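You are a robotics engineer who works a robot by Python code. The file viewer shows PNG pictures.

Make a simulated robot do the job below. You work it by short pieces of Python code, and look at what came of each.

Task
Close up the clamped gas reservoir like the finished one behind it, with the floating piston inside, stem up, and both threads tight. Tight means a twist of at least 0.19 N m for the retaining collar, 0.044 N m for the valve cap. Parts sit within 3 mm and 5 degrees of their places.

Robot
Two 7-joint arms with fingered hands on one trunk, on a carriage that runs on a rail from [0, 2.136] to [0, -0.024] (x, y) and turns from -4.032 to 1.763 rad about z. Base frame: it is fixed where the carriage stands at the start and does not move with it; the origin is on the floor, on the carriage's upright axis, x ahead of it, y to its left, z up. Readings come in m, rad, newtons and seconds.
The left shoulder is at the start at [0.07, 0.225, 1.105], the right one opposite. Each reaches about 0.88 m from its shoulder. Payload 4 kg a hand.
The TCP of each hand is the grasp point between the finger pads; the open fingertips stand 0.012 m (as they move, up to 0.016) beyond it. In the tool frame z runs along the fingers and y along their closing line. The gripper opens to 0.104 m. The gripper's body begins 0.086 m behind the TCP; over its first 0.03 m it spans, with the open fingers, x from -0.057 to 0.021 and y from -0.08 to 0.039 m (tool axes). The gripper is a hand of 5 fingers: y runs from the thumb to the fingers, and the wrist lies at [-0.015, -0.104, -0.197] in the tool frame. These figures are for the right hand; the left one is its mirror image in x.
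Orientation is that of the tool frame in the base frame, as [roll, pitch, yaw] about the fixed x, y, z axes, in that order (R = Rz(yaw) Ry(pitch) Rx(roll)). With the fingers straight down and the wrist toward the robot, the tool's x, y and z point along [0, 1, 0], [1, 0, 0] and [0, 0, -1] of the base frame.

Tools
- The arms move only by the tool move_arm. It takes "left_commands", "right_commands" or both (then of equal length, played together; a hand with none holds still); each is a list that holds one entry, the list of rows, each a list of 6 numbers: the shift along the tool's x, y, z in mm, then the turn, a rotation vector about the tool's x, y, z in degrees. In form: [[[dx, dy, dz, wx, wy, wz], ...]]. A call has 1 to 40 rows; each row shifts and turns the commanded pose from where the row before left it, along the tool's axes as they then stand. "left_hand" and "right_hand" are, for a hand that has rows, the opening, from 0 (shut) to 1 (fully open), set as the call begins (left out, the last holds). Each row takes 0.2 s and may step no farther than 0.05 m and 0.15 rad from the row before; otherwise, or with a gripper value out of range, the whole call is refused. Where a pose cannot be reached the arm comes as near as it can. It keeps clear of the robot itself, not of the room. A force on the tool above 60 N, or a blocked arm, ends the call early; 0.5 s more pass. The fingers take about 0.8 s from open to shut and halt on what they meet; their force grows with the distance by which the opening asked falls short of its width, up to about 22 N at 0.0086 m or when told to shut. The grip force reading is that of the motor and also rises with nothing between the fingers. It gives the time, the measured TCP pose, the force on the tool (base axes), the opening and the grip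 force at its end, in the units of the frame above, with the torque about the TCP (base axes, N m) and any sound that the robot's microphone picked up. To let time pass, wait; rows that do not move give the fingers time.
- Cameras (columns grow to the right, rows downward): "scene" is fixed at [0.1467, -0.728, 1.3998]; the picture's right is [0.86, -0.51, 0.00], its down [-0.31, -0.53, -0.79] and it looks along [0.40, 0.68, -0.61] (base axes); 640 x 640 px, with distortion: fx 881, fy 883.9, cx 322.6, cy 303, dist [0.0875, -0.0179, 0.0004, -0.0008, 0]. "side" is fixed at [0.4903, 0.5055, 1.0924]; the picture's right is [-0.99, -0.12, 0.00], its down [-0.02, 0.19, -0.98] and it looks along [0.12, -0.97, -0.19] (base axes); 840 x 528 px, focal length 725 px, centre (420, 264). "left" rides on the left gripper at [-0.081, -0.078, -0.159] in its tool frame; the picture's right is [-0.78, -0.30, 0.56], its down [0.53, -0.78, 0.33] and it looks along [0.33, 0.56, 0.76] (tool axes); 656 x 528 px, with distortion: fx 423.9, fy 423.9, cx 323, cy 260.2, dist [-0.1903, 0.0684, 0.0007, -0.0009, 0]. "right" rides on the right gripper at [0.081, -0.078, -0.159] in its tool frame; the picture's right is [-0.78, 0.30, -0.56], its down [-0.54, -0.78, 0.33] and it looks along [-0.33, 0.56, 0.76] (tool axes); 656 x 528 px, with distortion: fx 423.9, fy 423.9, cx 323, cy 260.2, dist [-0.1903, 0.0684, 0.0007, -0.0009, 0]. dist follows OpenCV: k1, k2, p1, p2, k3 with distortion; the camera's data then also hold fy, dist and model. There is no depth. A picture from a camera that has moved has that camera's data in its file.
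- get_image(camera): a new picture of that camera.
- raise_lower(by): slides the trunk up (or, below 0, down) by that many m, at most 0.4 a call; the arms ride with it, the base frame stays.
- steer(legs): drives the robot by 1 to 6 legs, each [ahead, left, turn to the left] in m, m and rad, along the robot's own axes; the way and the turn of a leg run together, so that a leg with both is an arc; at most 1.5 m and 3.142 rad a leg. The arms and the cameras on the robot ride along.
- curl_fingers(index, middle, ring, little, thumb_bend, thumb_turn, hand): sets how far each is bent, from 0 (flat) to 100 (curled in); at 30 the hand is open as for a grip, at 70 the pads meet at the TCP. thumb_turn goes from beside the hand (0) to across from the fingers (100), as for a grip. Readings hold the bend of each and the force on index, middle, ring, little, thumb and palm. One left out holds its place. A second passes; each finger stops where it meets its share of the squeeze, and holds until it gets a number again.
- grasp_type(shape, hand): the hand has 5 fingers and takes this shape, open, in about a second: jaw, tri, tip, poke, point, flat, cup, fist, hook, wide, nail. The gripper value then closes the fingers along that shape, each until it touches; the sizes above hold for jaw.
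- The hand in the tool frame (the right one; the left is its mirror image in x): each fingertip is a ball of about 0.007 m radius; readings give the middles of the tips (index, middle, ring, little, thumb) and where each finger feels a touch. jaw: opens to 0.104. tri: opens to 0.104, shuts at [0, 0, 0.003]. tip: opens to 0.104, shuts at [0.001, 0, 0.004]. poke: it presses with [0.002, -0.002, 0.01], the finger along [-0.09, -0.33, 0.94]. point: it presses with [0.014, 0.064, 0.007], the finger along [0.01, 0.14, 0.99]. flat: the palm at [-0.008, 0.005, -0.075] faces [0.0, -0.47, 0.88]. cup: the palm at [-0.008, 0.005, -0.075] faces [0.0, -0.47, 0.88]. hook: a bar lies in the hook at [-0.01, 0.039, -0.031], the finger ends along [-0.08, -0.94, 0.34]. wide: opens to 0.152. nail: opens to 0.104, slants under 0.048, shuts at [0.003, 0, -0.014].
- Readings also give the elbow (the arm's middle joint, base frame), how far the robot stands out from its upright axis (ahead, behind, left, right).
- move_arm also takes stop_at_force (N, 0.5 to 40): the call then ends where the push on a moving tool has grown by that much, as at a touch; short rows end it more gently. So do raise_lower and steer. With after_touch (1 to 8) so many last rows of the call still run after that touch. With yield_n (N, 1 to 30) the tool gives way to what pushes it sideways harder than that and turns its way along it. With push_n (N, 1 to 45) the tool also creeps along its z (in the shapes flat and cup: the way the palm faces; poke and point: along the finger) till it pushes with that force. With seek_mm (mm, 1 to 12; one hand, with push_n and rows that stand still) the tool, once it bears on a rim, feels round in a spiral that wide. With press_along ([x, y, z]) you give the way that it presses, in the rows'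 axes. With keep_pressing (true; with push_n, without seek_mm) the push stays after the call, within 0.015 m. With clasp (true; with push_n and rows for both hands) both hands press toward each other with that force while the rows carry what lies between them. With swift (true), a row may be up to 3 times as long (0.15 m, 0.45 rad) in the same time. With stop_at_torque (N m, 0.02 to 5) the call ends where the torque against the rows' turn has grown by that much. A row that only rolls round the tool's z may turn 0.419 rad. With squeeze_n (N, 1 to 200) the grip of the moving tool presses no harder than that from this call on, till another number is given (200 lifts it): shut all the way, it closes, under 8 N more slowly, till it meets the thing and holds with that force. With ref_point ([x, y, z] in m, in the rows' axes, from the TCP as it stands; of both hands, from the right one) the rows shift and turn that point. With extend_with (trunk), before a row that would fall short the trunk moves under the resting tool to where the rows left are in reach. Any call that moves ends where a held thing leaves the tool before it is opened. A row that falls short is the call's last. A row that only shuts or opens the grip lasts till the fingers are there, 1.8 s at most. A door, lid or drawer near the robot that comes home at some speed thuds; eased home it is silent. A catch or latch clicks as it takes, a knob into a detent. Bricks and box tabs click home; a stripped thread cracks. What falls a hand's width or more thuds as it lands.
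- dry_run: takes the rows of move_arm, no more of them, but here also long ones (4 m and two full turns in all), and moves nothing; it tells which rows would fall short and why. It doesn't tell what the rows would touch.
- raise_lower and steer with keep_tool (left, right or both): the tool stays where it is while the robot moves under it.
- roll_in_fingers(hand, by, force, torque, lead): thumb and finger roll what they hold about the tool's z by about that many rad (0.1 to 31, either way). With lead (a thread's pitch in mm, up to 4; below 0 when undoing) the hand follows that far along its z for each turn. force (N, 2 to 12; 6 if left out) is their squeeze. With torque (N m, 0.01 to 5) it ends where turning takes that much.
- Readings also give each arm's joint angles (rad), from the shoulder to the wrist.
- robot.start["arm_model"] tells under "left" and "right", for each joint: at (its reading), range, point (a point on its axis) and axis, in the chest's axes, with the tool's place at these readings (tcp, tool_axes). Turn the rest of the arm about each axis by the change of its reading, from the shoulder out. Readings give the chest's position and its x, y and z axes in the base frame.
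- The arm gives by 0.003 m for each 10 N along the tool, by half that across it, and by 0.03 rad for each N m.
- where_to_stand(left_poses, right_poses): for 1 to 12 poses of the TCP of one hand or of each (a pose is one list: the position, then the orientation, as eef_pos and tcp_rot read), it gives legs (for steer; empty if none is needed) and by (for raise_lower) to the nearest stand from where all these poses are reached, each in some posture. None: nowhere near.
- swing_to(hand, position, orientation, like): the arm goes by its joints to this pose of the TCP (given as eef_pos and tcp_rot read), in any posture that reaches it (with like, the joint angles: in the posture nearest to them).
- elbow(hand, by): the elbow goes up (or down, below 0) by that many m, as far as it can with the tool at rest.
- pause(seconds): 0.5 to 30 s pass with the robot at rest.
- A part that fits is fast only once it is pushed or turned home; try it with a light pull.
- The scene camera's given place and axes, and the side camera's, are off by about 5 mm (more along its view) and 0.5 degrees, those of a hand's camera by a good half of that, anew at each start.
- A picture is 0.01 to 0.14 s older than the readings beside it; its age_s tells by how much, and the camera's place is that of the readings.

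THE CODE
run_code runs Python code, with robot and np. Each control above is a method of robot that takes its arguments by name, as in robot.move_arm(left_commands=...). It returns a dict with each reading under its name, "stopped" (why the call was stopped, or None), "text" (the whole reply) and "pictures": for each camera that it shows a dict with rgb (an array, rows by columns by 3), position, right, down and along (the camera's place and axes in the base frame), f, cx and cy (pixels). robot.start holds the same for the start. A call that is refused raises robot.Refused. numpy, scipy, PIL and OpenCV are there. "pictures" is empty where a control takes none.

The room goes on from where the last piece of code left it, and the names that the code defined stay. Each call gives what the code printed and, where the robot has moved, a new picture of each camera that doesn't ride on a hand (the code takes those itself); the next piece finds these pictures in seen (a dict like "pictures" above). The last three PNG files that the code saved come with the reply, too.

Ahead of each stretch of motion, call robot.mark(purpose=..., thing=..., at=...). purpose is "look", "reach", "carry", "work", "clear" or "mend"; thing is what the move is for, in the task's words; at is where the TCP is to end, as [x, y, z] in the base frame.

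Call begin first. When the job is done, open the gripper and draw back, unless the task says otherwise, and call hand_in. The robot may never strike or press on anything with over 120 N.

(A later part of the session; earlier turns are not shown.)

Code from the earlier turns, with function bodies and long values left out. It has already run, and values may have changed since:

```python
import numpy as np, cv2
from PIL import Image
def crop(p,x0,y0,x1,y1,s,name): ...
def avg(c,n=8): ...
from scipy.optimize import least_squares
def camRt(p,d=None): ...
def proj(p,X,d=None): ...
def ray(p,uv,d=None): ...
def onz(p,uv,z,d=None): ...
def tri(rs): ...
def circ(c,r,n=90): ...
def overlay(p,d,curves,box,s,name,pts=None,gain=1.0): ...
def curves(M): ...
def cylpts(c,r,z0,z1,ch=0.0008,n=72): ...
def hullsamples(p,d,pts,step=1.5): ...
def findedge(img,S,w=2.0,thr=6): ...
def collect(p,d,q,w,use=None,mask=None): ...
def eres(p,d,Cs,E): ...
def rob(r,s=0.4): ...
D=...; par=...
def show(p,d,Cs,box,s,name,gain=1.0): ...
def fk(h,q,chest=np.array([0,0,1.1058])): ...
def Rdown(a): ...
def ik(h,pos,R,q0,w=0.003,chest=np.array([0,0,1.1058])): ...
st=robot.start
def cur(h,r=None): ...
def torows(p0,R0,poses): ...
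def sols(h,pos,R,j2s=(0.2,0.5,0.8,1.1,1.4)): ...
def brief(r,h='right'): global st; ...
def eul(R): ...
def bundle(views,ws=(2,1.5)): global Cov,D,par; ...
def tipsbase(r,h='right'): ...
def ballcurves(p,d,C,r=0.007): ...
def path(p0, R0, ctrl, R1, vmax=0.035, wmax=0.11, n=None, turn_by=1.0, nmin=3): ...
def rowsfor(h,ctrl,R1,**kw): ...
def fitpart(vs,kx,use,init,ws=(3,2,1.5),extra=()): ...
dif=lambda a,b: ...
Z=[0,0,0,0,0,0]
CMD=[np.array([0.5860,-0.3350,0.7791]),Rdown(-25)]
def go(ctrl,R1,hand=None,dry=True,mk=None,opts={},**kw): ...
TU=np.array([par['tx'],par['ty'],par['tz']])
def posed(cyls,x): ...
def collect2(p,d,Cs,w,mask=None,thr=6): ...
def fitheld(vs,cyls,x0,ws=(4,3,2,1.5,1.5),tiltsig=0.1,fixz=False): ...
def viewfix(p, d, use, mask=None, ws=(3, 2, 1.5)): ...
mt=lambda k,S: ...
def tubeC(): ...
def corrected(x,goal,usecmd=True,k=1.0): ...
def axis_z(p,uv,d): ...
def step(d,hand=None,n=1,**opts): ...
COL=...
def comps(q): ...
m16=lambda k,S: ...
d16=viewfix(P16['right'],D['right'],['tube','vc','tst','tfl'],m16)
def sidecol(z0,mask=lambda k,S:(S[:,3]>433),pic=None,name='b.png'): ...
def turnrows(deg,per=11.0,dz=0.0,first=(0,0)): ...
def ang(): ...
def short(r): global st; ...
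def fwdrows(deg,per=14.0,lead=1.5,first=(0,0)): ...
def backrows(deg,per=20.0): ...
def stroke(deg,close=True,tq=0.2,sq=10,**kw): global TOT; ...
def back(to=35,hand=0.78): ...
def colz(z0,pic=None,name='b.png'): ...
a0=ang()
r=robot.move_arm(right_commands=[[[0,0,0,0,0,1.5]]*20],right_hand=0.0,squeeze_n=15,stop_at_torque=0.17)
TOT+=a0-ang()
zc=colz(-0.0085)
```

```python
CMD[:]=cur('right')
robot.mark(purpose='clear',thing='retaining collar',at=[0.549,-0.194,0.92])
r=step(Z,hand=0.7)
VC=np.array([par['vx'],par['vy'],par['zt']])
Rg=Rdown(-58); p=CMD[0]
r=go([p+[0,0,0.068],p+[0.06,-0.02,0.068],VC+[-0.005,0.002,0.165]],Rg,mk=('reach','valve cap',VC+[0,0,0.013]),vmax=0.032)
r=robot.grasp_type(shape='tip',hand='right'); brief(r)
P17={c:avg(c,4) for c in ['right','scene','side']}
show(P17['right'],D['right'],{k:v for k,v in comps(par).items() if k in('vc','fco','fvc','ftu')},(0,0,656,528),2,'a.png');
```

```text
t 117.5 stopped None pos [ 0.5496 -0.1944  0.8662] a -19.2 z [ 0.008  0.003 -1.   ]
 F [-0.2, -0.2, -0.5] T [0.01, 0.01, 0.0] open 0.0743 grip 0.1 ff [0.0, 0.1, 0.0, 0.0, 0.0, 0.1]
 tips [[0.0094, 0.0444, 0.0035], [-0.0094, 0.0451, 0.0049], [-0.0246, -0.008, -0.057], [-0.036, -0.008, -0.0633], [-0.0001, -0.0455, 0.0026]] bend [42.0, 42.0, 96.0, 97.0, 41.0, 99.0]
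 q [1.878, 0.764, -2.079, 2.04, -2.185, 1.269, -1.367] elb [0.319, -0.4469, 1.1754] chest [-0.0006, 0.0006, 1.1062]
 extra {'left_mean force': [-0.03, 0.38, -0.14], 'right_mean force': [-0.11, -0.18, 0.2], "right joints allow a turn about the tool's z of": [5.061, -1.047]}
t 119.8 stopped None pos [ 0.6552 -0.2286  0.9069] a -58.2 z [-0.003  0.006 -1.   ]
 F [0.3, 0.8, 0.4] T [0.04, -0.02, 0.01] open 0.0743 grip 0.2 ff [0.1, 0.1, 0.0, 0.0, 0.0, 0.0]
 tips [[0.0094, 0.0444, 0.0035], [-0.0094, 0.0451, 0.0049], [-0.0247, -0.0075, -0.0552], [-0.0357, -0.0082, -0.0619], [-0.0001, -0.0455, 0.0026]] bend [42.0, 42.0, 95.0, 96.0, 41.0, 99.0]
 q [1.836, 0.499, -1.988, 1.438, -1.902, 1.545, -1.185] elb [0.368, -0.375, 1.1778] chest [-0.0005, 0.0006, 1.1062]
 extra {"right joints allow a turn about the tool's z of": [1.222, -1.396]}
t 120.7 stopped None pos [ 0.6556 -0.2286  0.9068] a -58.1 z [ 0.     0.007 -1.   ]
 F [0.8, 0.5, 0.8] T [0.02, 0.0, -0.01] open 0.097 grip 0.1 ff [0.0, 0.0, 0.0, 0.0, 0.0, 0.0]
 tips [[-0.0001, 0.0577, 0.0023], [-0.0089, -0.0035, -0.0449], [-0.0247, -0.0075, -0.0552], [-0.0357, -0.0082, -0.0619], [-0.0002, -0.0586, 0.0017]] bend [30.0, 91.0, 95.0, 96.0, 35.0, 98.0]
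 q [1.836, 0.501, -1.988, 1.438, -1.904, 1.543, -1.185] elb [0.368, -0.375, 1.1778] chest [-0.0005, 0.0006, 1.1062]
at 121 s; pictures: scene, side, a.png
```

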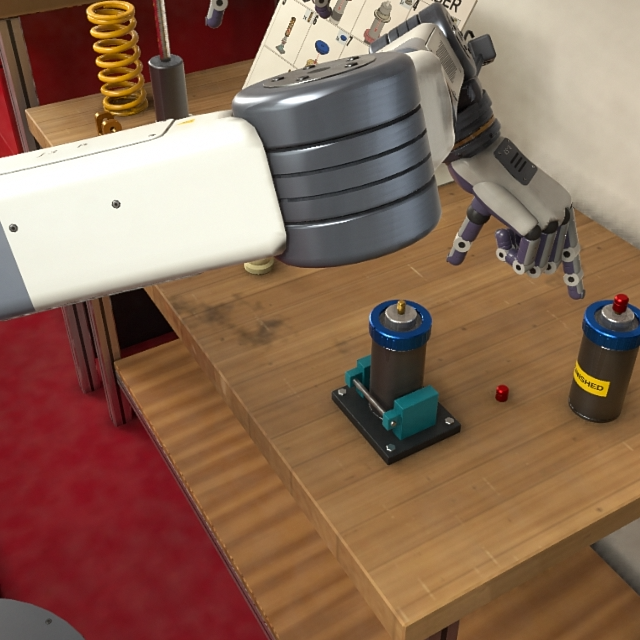

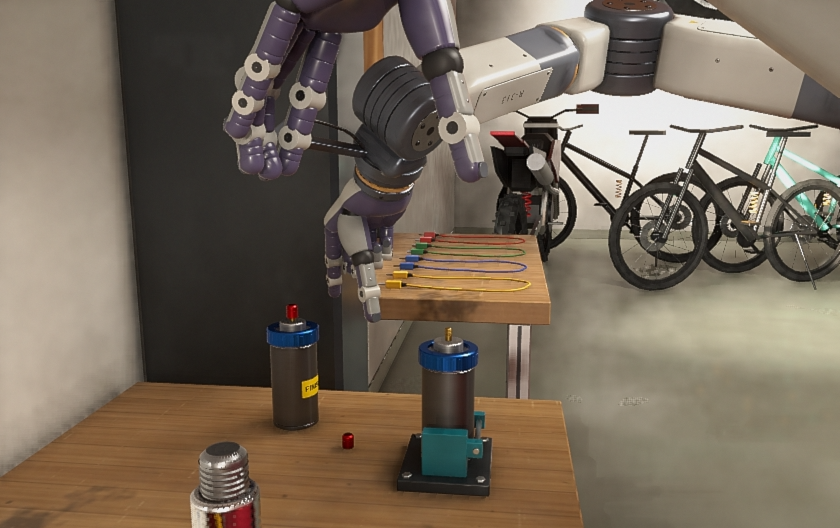

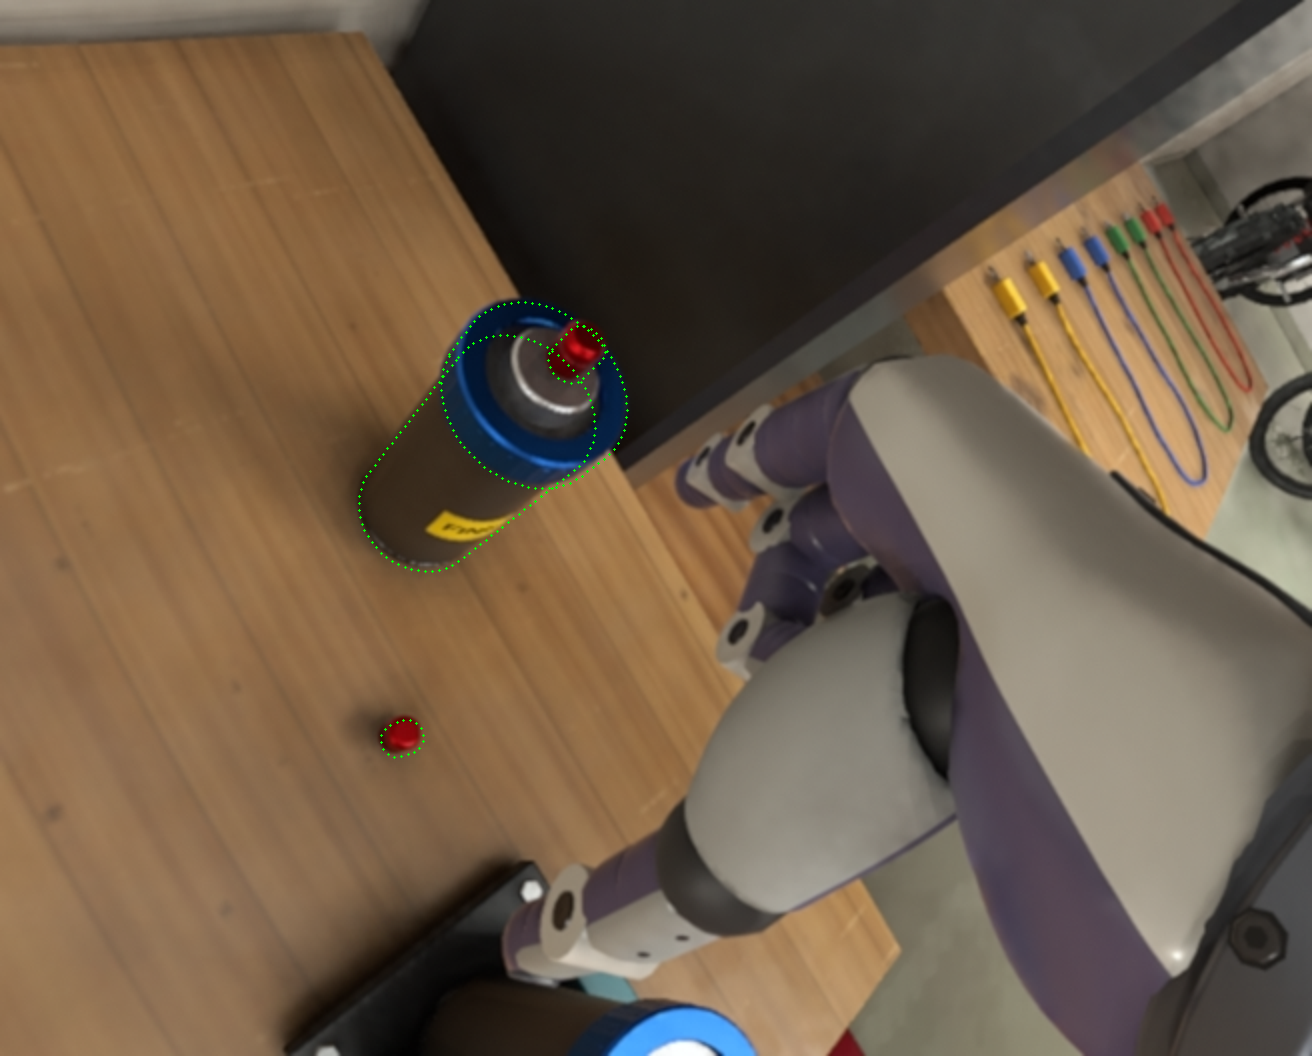

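```python
gp=VC+[0.0005,0,0.0142]
r=go([gp+[-0.001,0.001,0.06],gp],Rg,hand=0.25,mk=('reach','valve cap'),vmax=0.025)
P18={c:avg(c,5) for c in ['right','scene','side']}
x=fitpart([(P18['right'],D['right'],lambda k,S:S[:,4]<352)],['vx','vy'],['vc'],[par['vx'],par['vy']]); p,R=cur('right'); print(x,'in tool',R.T@(np.r_[x,par['zt']+par['vh']]-p), R.T@(VC+[0,0,par['vh']]-p))
T=tipsbase(st)[[0,4]]
q=dict(par); q['vx'],q['vy']=x
im=overlay(P18['right'],D['right'],ballcurves(P18['right'],D['right'],T)+[circ((*x,par['zt']+par['vh']),0.0058,30)],(260,270,380,410),7,'a.png',gain=1.6)
a=overlay(P18['side'],D['side'],ballcurves(P18['side'],D['side'],T),(315,400,385,460),10,None,gain=1.6)
b=overlay(P18['scene'],D['scene'],ballcurves(P18['scene'],D['scene'],T),(467,355,537,415),10,None,gain=1.6)
Image.fromarray(np.hstack([a,b])).save('b.png')
```

```text
t 123.3 stopped None pos [ 0.6607 -0.2301  0.7541] a -58.1 z [ 0.     0.007 -1.   ]
 F [0.0, -0.5, 0.5] T [0.02, -0.01, -0.01] open 0.0221 grip 0.1 ff [0.0, 0.0, 0.1, 0.0, 0.0, 0.0]
 tips [[-0.0001, 0.02, 0.0041], [-0.0083, -0.0039, -0.0491], [-0.0256, -0.0068, -0.0558], [-0.0351, -0.0072, -0.0628], [-0.0004, -0.0212, 0.0036]] bend [59.0, 94.0, 96.0, 97.0, 62.0, 100.0]
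 q [1.592, 0.419, -2.091, 1.3, -2.035, 1.337, -1.061] elb [0.3848, -0.3461, 1.0999] chest [-0.0001, -0.0009, 1.1034]
 extra {"right joints allow a turn about the tool's z of": [1.047, -1.396]}
[ 0.6612 -0.2282] in tool [ 0.0014 -0.0013 -0.0009] [ 0.0008 -0.0002 -0.0009]
at 123 s; pictures: scene, side, a.png, b.png
```

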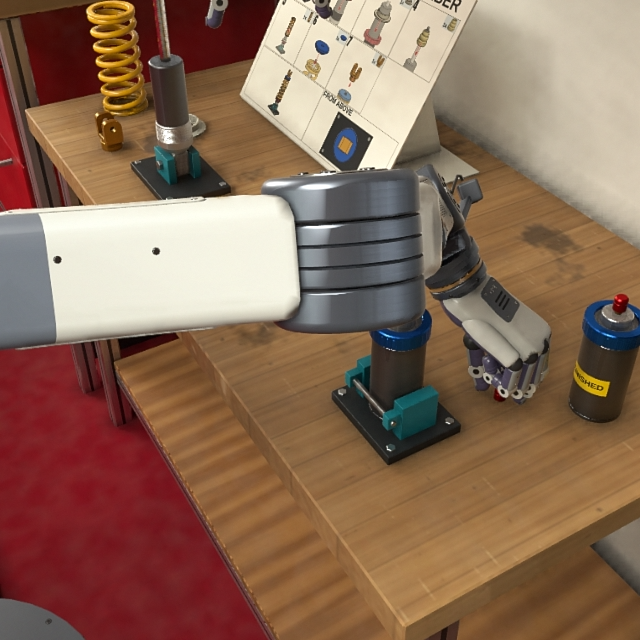

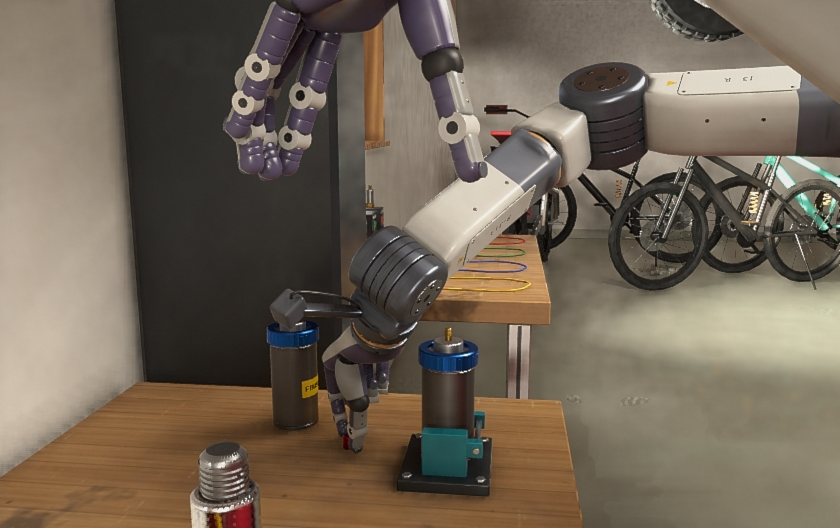

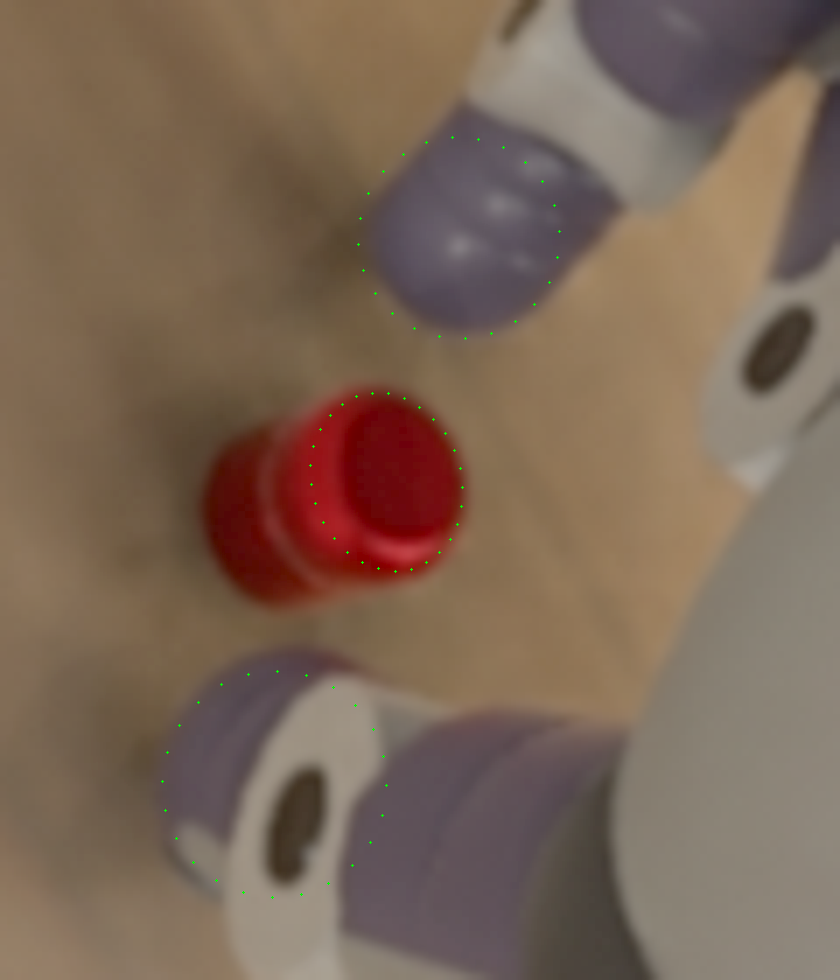

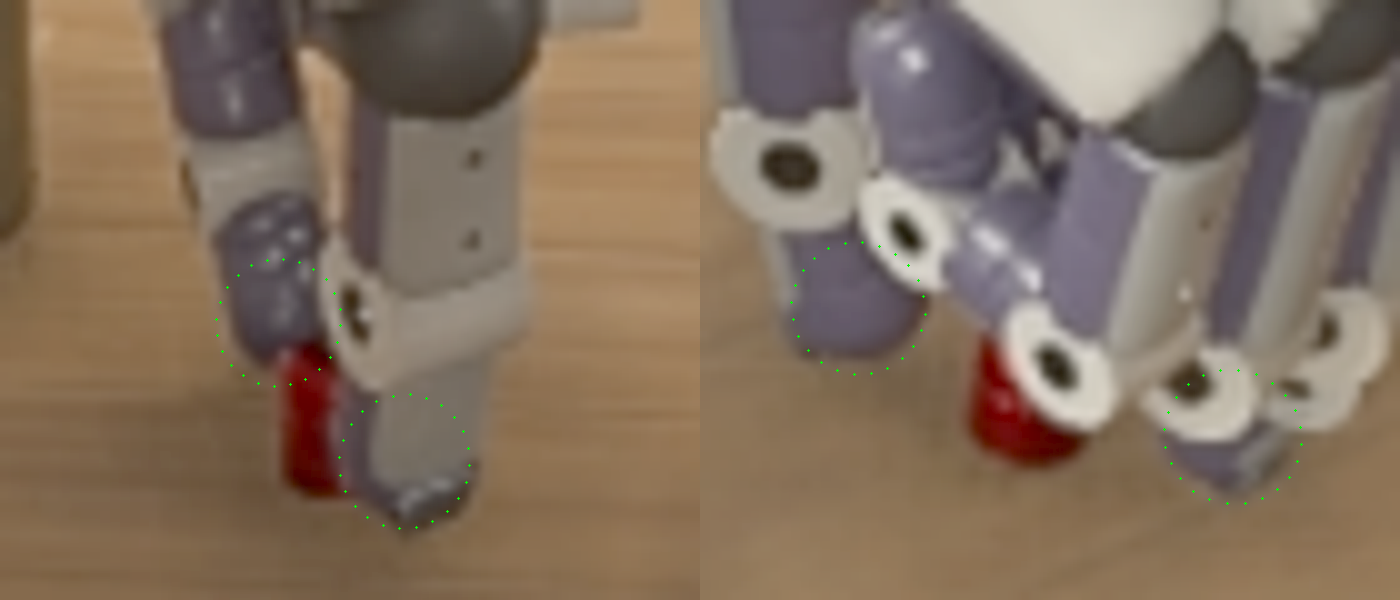

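```python
r=step([0.4,-0.2,1.7,0,0,0],hand=0.19)
r=step(Z,hand=0.0,squeeze_n=7)
P19={c:avg(c,3) for c in ['right','scene','side']}
im=overlay(P19['right'],D['right'],[],(260,270,380,410),7,'a.png',gain=1.6)
a=overlay(P19['side'],D['side'],[],(315,400,385,460),10,None,gain=1.6)
b=overlay(P19['scene'],D['scene'],[],(467,355,537,415),10,None,gain=1.6)
Image.fromarray(np.hstack([a,b])).save('b.png')
```

```text
t 124.0 stopped None pos [ 0.6617 -0.2289  0.754 ] a -58.1 z [ 0.     0.007 -1.   ]
 F [-0.4, 0.6, 0.0] T [0.0, 0.01, 0.01] open 0.0185 grip 0.0 ff [0.1, 0.0, 0.1, 0.1, 0.0, 0.0]
 tips [[-0.0002, 0.0162, 0.004], [-0.009, -0.0044, -0.0476], [-0.0256, -0.0068, -0.0558], [-0.036, -0.0081, -0.0621], [-0.0005, -0.0154, 0.0029]] bend [63.0, 93.0, 95.0, 96.0, 63.0, 100.0]
 q [1.59, 0.419, -2.093, 1.3, -2.037, 1.335, -1.058] elb [0.3877, -0.349, 1.0996] chest [-0.0002, -0.0008, 1.1034]
 extra {"right joints allow a turn about the tool's z of": [1.047, -1.396]}
t 124.9 stopped None pos [ 0.6617 -0.2286  0.7543] a -58.1 z [ 0.     0.007 -1.   ]
 F [-1.3, 0.4, 0.1] T [0.02, -0.02, 0.01] open 0.0112 grip 6.9 ff [2.3, 0.1, 0.1, 0.1, 2.4, 0.1]
 tips [[0.0014, 0.0112, 0.0044], [-0.009, -0.0044, -0.0476], [-0.0256, -0.0068, -0.0558], [-0.036, -0.0081, -0.0621], [0.0007, -0.0132, 0.0033]] bend [67.0, 93.0, 95.0, 96.0, 65.0, 100.0]
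 q [1.59, 0.419, -2.093, 1.3, -2.037, 1.335, -1.059] elb [0.3877, -0.349, 1.0996] chest [-0.0002, -0.0008, 1.1034]
 extra {'left_mean force': [0.07, -0.18, 0.15], 'right_mean force': [-0.2, -0.11, 0.28], 'right_touch': [[0.0006, 0.0054, 0.0032], None, None, None, [0.0002, -0.0081, 0.003]], "right joints allow a turn about the tool's z of": [1.047, -1.396]}
at 125 s; pictures: scene, side, a.png, b.png
```

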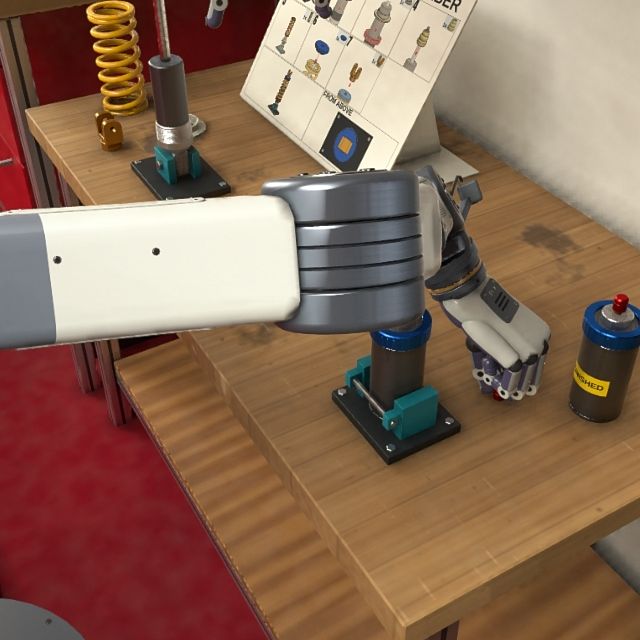

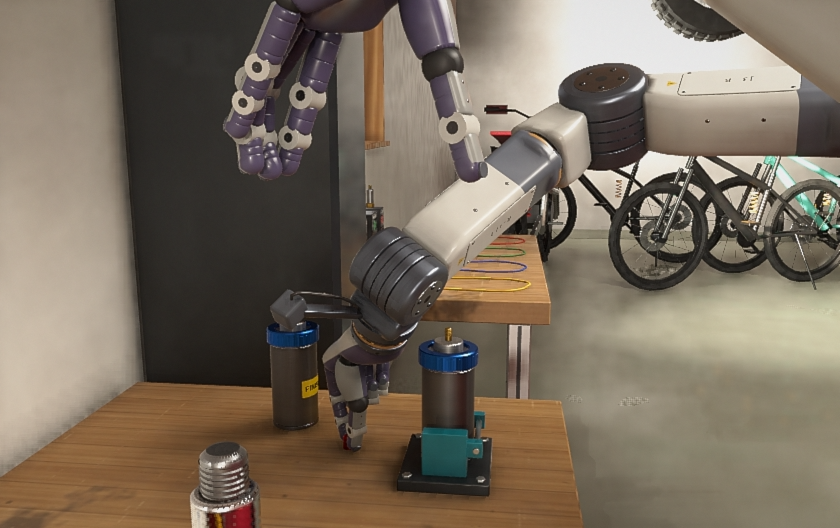

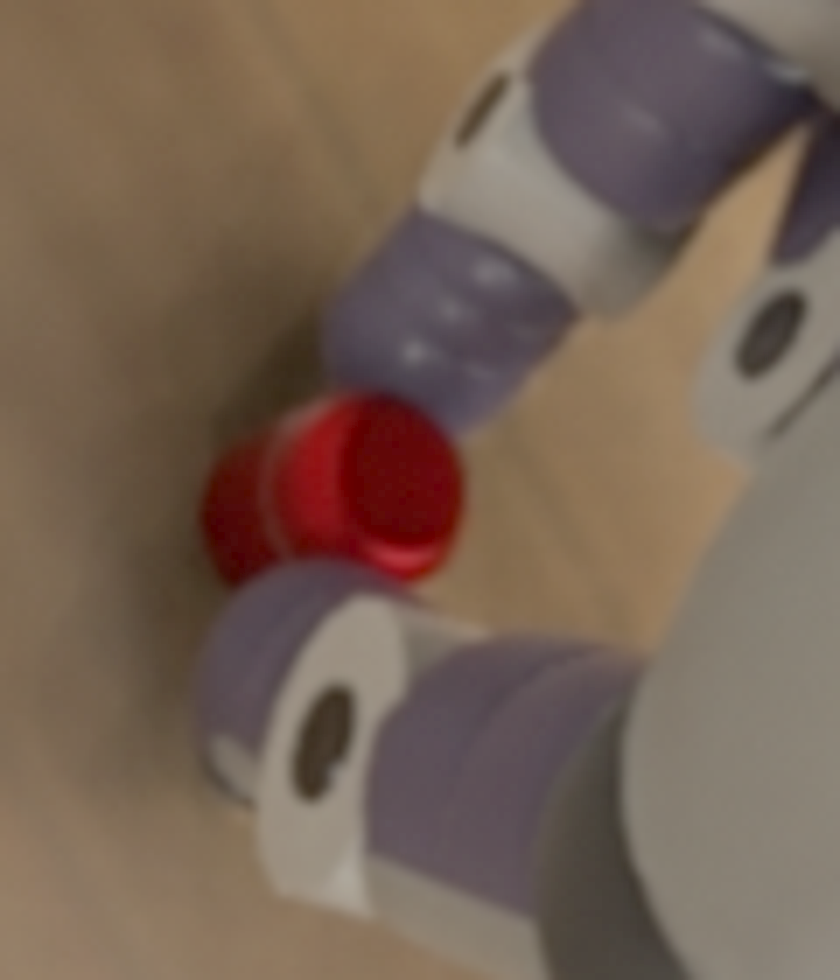

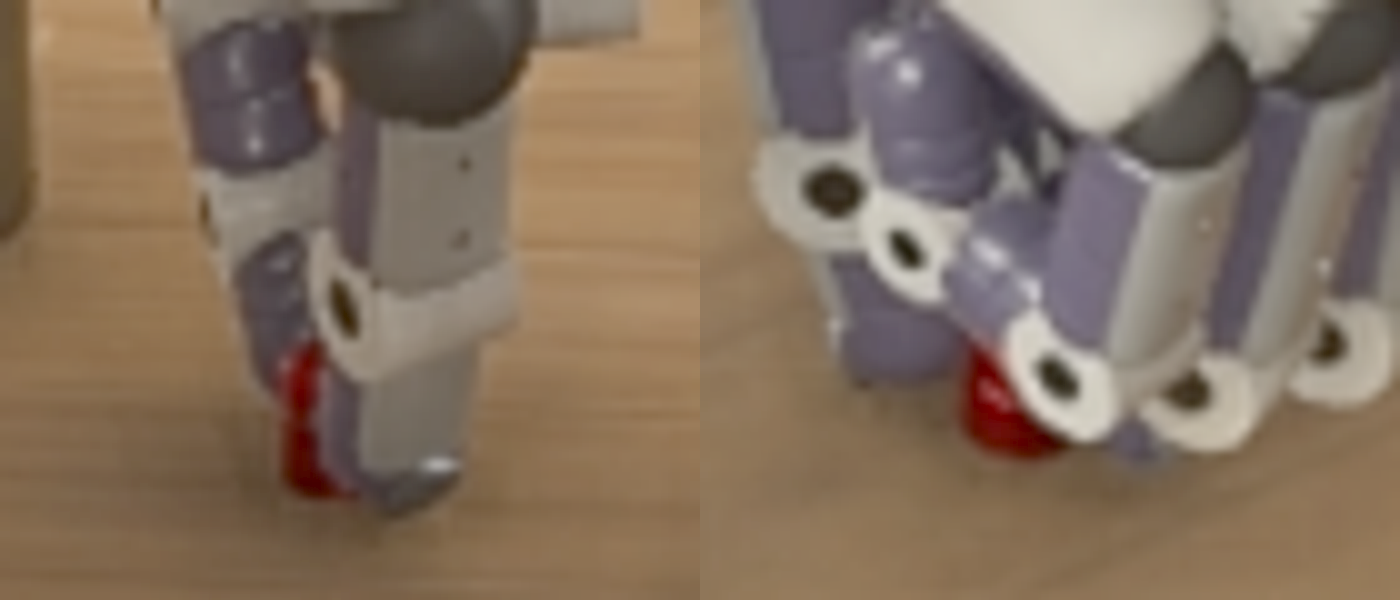

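```python
Rg=Rdown(-15); p=CMD[0]
VS=TU+[0,0,0.0263]
tgt=VS+[0.001,0,0.0127+0.005]
r=go([p+[0,0,0.13],(0.635,-0.221,0.935),tgt+[0.004,-0.001,0.02],tgt],Rg,mk=('carry','valve cap',VS+[0,0,0.008]),vmax=0.028,turn_by=1.0)
P20={c:avg(c,8) for c in ['right','scene','side']}
VCAP={'cap':(par['vr'],0,0.014,0.001)}
x0=np.r_[VS+[0,0,0.005],0,0]; Cc=comps(par)
show(P20['right'],d16,{**posed(VCAP,x0),**{k:Cc[k] for k in('tst','tbo')}},(220,270,380,420),7,'a.png',1.4)
a=show(P20['side'],D['side'],{},(418,295,478,355),12,None,1.4); b=show(P20['scene'],D['scene'],{},(370,270,430,330),12,None,1.4)
Image.fromarray(np.hstack([a,b])).save('b.png')
```

```text
t 128.2 stopped None pos [ 0.5477 -0.1934  0.9095] a -15.5 z [-0.003  0.005 -1.   ]
 F [0.2, 0.5, 0.5] T [-0.02, 0.01, 0.02] open 0.0104 grip 6.9 ff [5.8, 0.0, 0.0, 0.0, 5.6, 0.1]
 tips [[0.0006, 0.01, 0.0037], [-0.0091, -0.0015, -0.0583], [-0.0258, -0.0048, -0.0664], [-0.0366, -0.0053, -0.0707], [-0.0001, -0.0131, 0.0019]] bend [67.0, 100.0, 100.0, 100.0, 65.0, 100.0]
 q [1.957, 0.803, -2.032, 2.053, -2.082, 1.267, -1.508] elb [0.3053, -0.4575, 1.1878] chest [-0.0009, 0.0003, 1.1049]
 extra {'right_touch': [[0.0007, 0.0058, 0.0041], None, None, None, [0.0008, -0.0069, 0.0035]], "right joints allow a turn about the tool's z of": [5.061, -0.873]}
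at 128 s; pictures: scene, side, a.png, b.png
```

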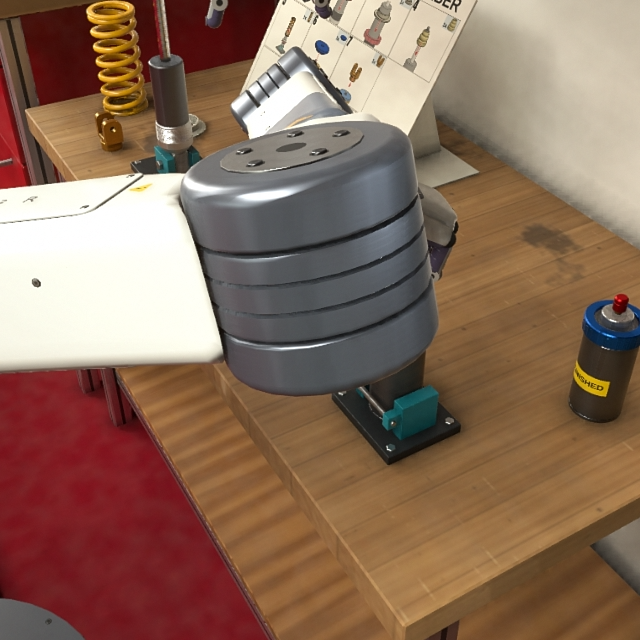

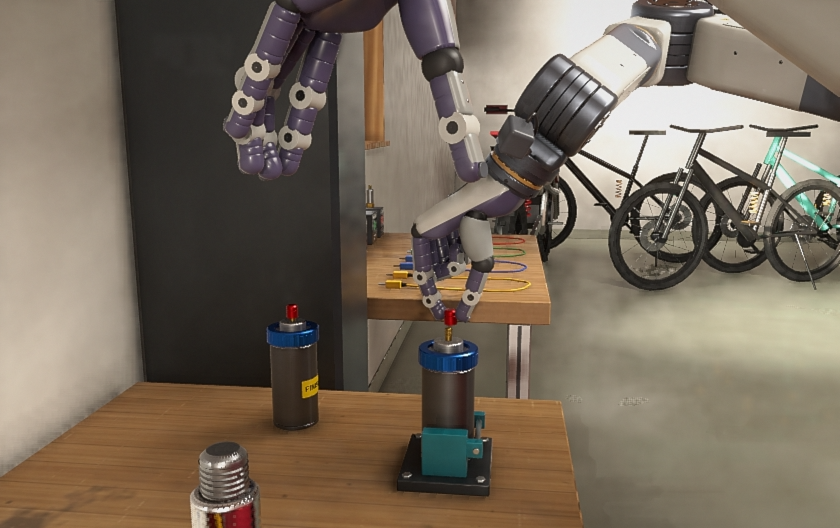

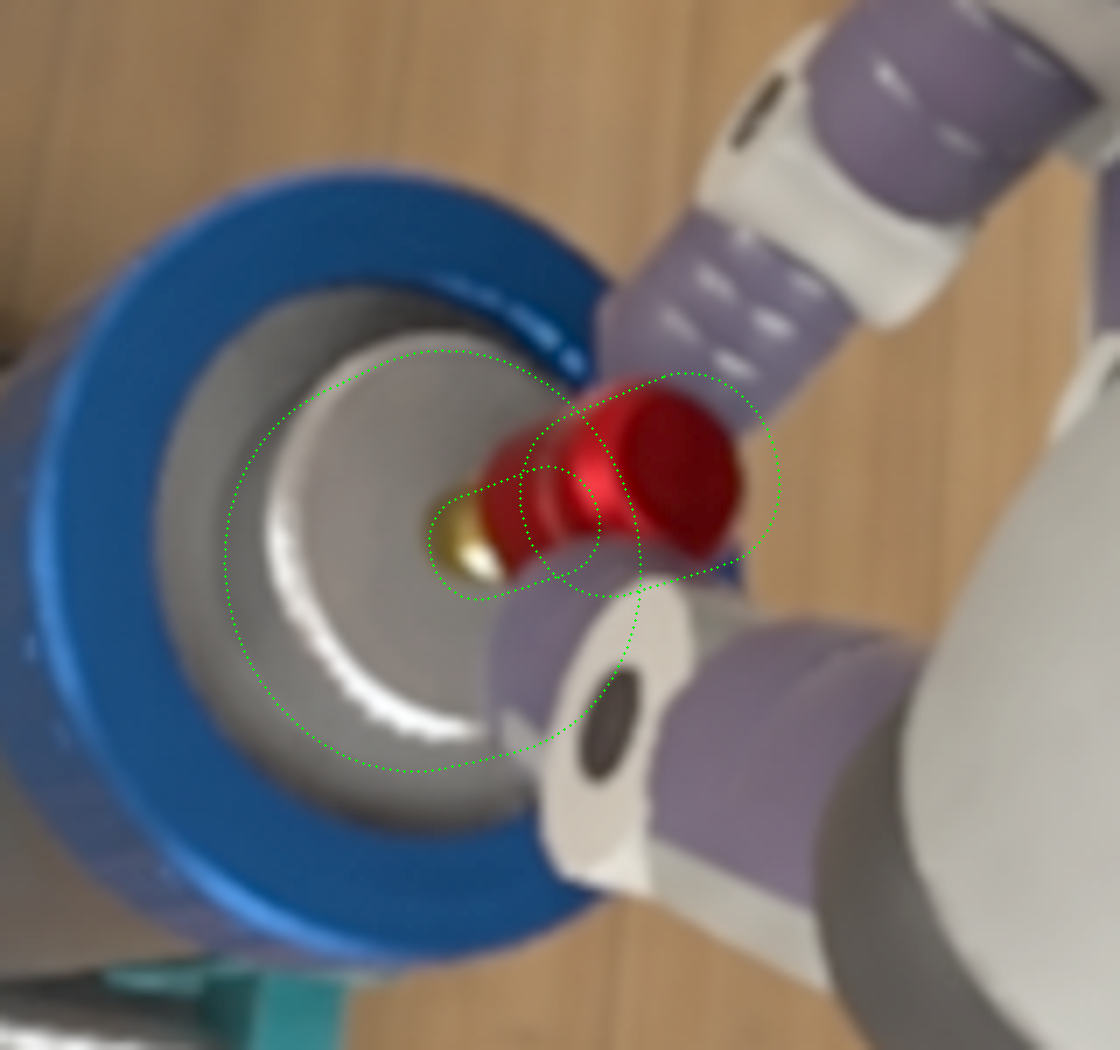

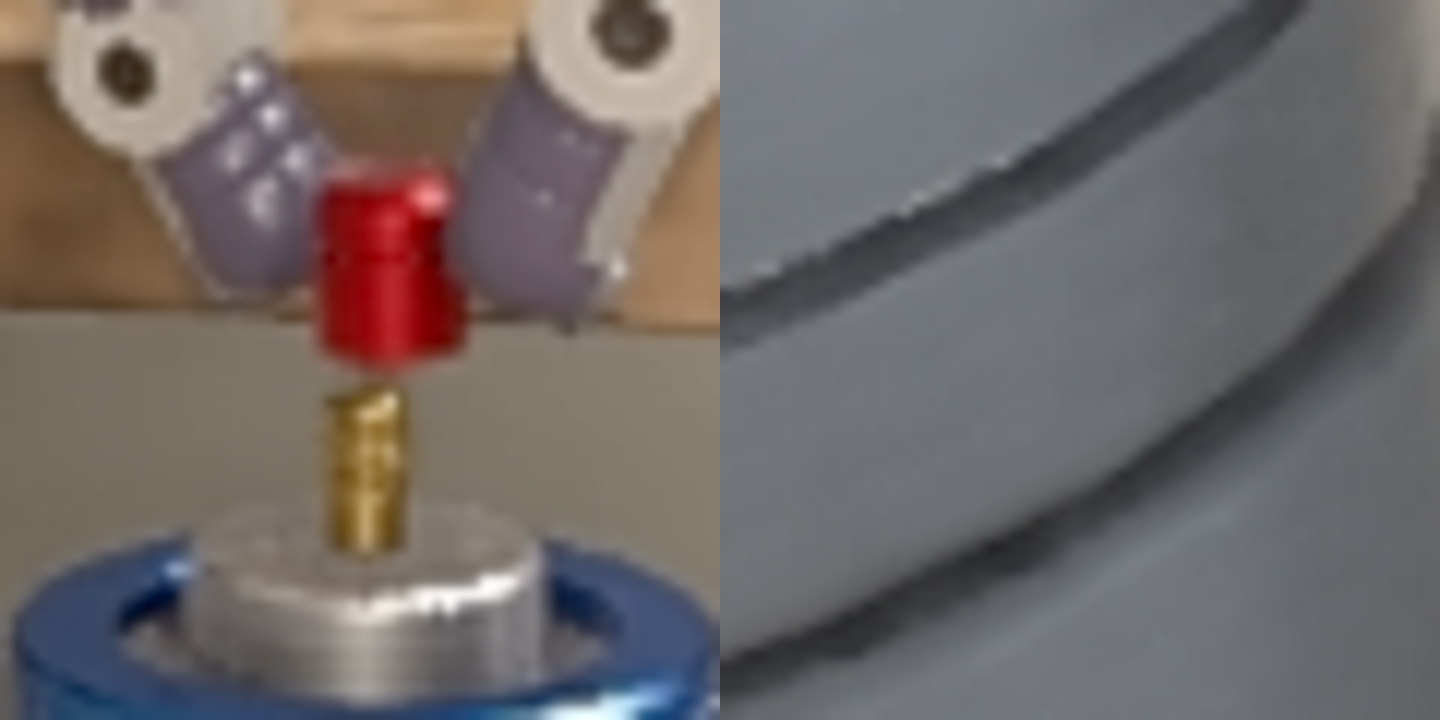

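```python
_c3=comps
def comps(q):
    C=_c3(q); C['tco']=cylpts((q['tx'],q['ty']),q['cr'],q['tz']-0.0087,q['tz']-0.0087+q['chh']); return C
m20=lambda k,S:((k=='tco')&((S[:,3]<302)&((S[:,4]<330)|(S[:,4]>398))))|((k=='tst')&(S[:,3]<286))|((k=='tbo')&(S[:,3]>270)&(S[:,3]<298)&(S[:,4]<330))|(np.isin(k,['fco','fvc','ftu']))
d20=viewfix(P20['right'],d16,['tco','tst','tbo','fco','fvc','ftu'],m20,ws=(4,3,2,1.5))
def red(p):
    a=p['rgb'].astype(float); v=np.clip((a[...,0]-np.maximum(a[...,1],a[...,2]))/(a[...,0]+15)*255,0,255); q=dict(p); q['rgb']=np.dstack([v]*3); return q
VCAP={'cap':(par['vr'],0,0.014,0.0012)}
vs=[(red(P20['side']),D['side'],None),(red(P20['right']),d20,lambda k,S:(S[:,4]<343)|(S[:,3]>321)|(S[:,3]<293))]
xv=fitheld(vs,VCAP,[*(VS+[-0.002,0.001,0.004]),0,0.05],ws=(3,2,1.5,1.5),tiltsig=0.1)
# the stem itself in the side view
xs=fitheld([(P17['side'],D['side'],lambda k,S:S[:,4]<340),(P17['scene'],D['scene'],lambda k,S:S[:,4]<310)],{'st':(0.0036,-0.012,0,0.0005)},[*VS,0,0],ws=(2,1.5),tiltsig=0.001)
Cc=comps(par)
show(P20['right'],d20,{**posed(VCAP,xv),**{k:Cc[k] for k in('tst','tbo','tco')}},(220,270,380,420),7,'a.png',1.4)
a=show(P20['side'],D['side'],{**posed(VCAP,xv),'tst':Cc['tst']},(428,300,468,345),20,'b.png',1.4)
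print('cap foot - stem top mm',(xv[:3]-xs[:3])*1000)
```

```text
viewfix [0.0005 0.0005 0.0013 0.0031 0.0003 0.0009]
pos [ 0.5459 -0.1913  0.8969] -TU mm [-2.31  2.45 32.16] tilt rx,ry deg [-2.59  0.69] sd [0.23 0.23 0.28] [1.65 1.54]
pos [ 0.5484 -0.1932  0.8917] -TU mm [ 0.19  0.54 26.9 ] tilt rx,ry deg [-0.  0.] sd [0.29 0.42 0.34] [0.06 0.06]
cap foot - stem top mm [-2.4968  1.9066  5.2554]
at 128 s; pictures: a.png, b.png
```

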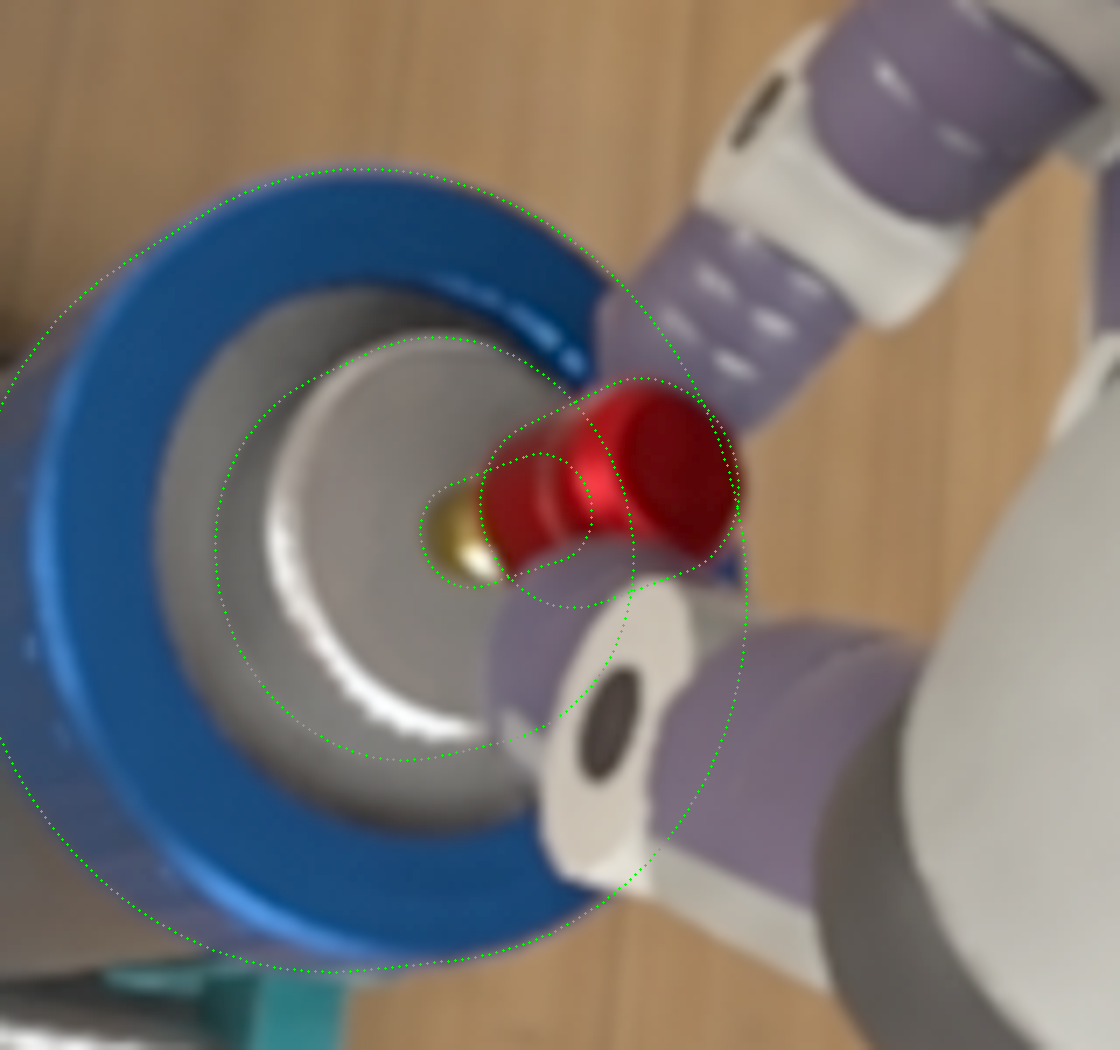

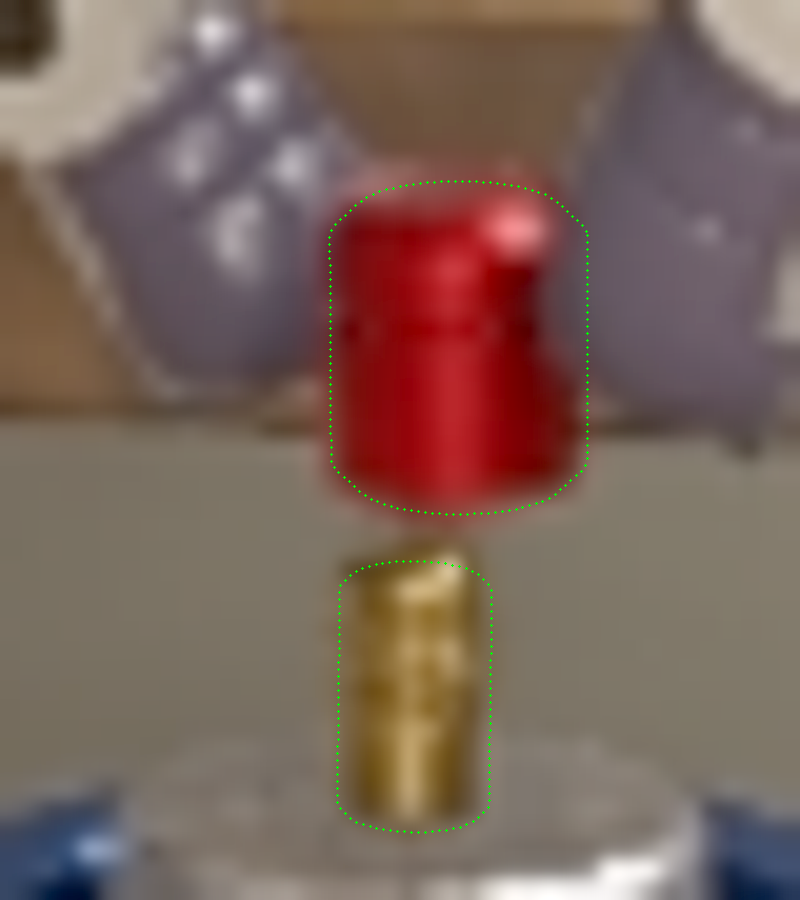

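```python
pt=CMD[0]+[0.0021,-0.0021,-0.0042]
r=go([pt+[0,0,0.002],pt],CMD[1],nmin=3,dry=False)
P21={c:avg(c,8) for c in ['right','side']}
def measure_cap(PP,z0):
    d=viewfix(PP['right'],d20,['tco','tst','tbo','fco','fvc','ftu'],m20,ws=(4,3,2,1.5))
    vs=[(red(PP['side']),D['side'],None),(red(PP['right']),d,lambda k,S:(S[:,4]<343)|(S[:,3]>321)|(S[:,3]<293))]
    xv=fitheld(vs,VCAP,[*(VS+[0,0,z0]),0,0.0],ws=(3,2,1.5,1.5),tiltsig=0.03)
    Cc=comps(par)
    show(PP['right'],d,{**posed(VCAP,xv),**{k:Cc[k] for k in('tst','tbo','tco')}},(220,270,380,420),7,'a.png',1.4)
    a=show(PP['side'],D['side'],{**posed(VCAP,xv),'tst':Cc['tst']},(428,305,468,350),16,None,1.4); b=show(PP['side'],D['side'],{},(428,305,468,350),16,None,1.4)
    Image.fromarray(np.hstack([a,b])).save('b.png'); return xv
xv=measure_cap(P21,0.0015)
```

```text
t 129.1 stopped None pos [ 0.5507 -0.1957  0.9058] a -15.5 z [-0.003  0.007 -1.   ]
 F [-0.4, -0.2, -0.3] T [-0.01, -0.01, -0.01] open 0.0104 grip 7.1 ff [5.6, 0.0, 0.1, 0.0, 5.6, 0.1]
 tips [[0.0006, 0.01, 0.0037], [-0.0091, -0.0015, -0.0583], [-0.0258, -0.0048, -0.0664], [-0.0366, -0.0053, -0.0707], [-0.0001, -0.0131, 0.0019]] bend [67.0, 100.0, 100.0, 100.0, 65.0, 100.0]
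 q [1.948, 0.806, -2.035, 2.044, -2.093, 1.257, -1.511] elb [0.3061, -0.4584, 1.1887] chest [-0.0009, 0.0004, 1.1048]
 extra {'right_touch': [[0.0009, 0.0064, 0.0041], None, None, None, [0.0009, -0.0068, 0.0027]], "right joints allow a turn about the tool's z of": [5.061, -0.873]}
viewfix [ 0.0004 -0.0007 -0.0001 -0.0015  0.0006  0.0007]
pos [ 0.5482 -0.1932  0.8928] -TU mm [-0.07  0.55 28.04] tilt rx,ry deg [-1.36  1.23] sd [0.18 0.19 0.24] [1.15 1.1 ]
at 129 s; pictures: scene, side, a.png, b.png
```

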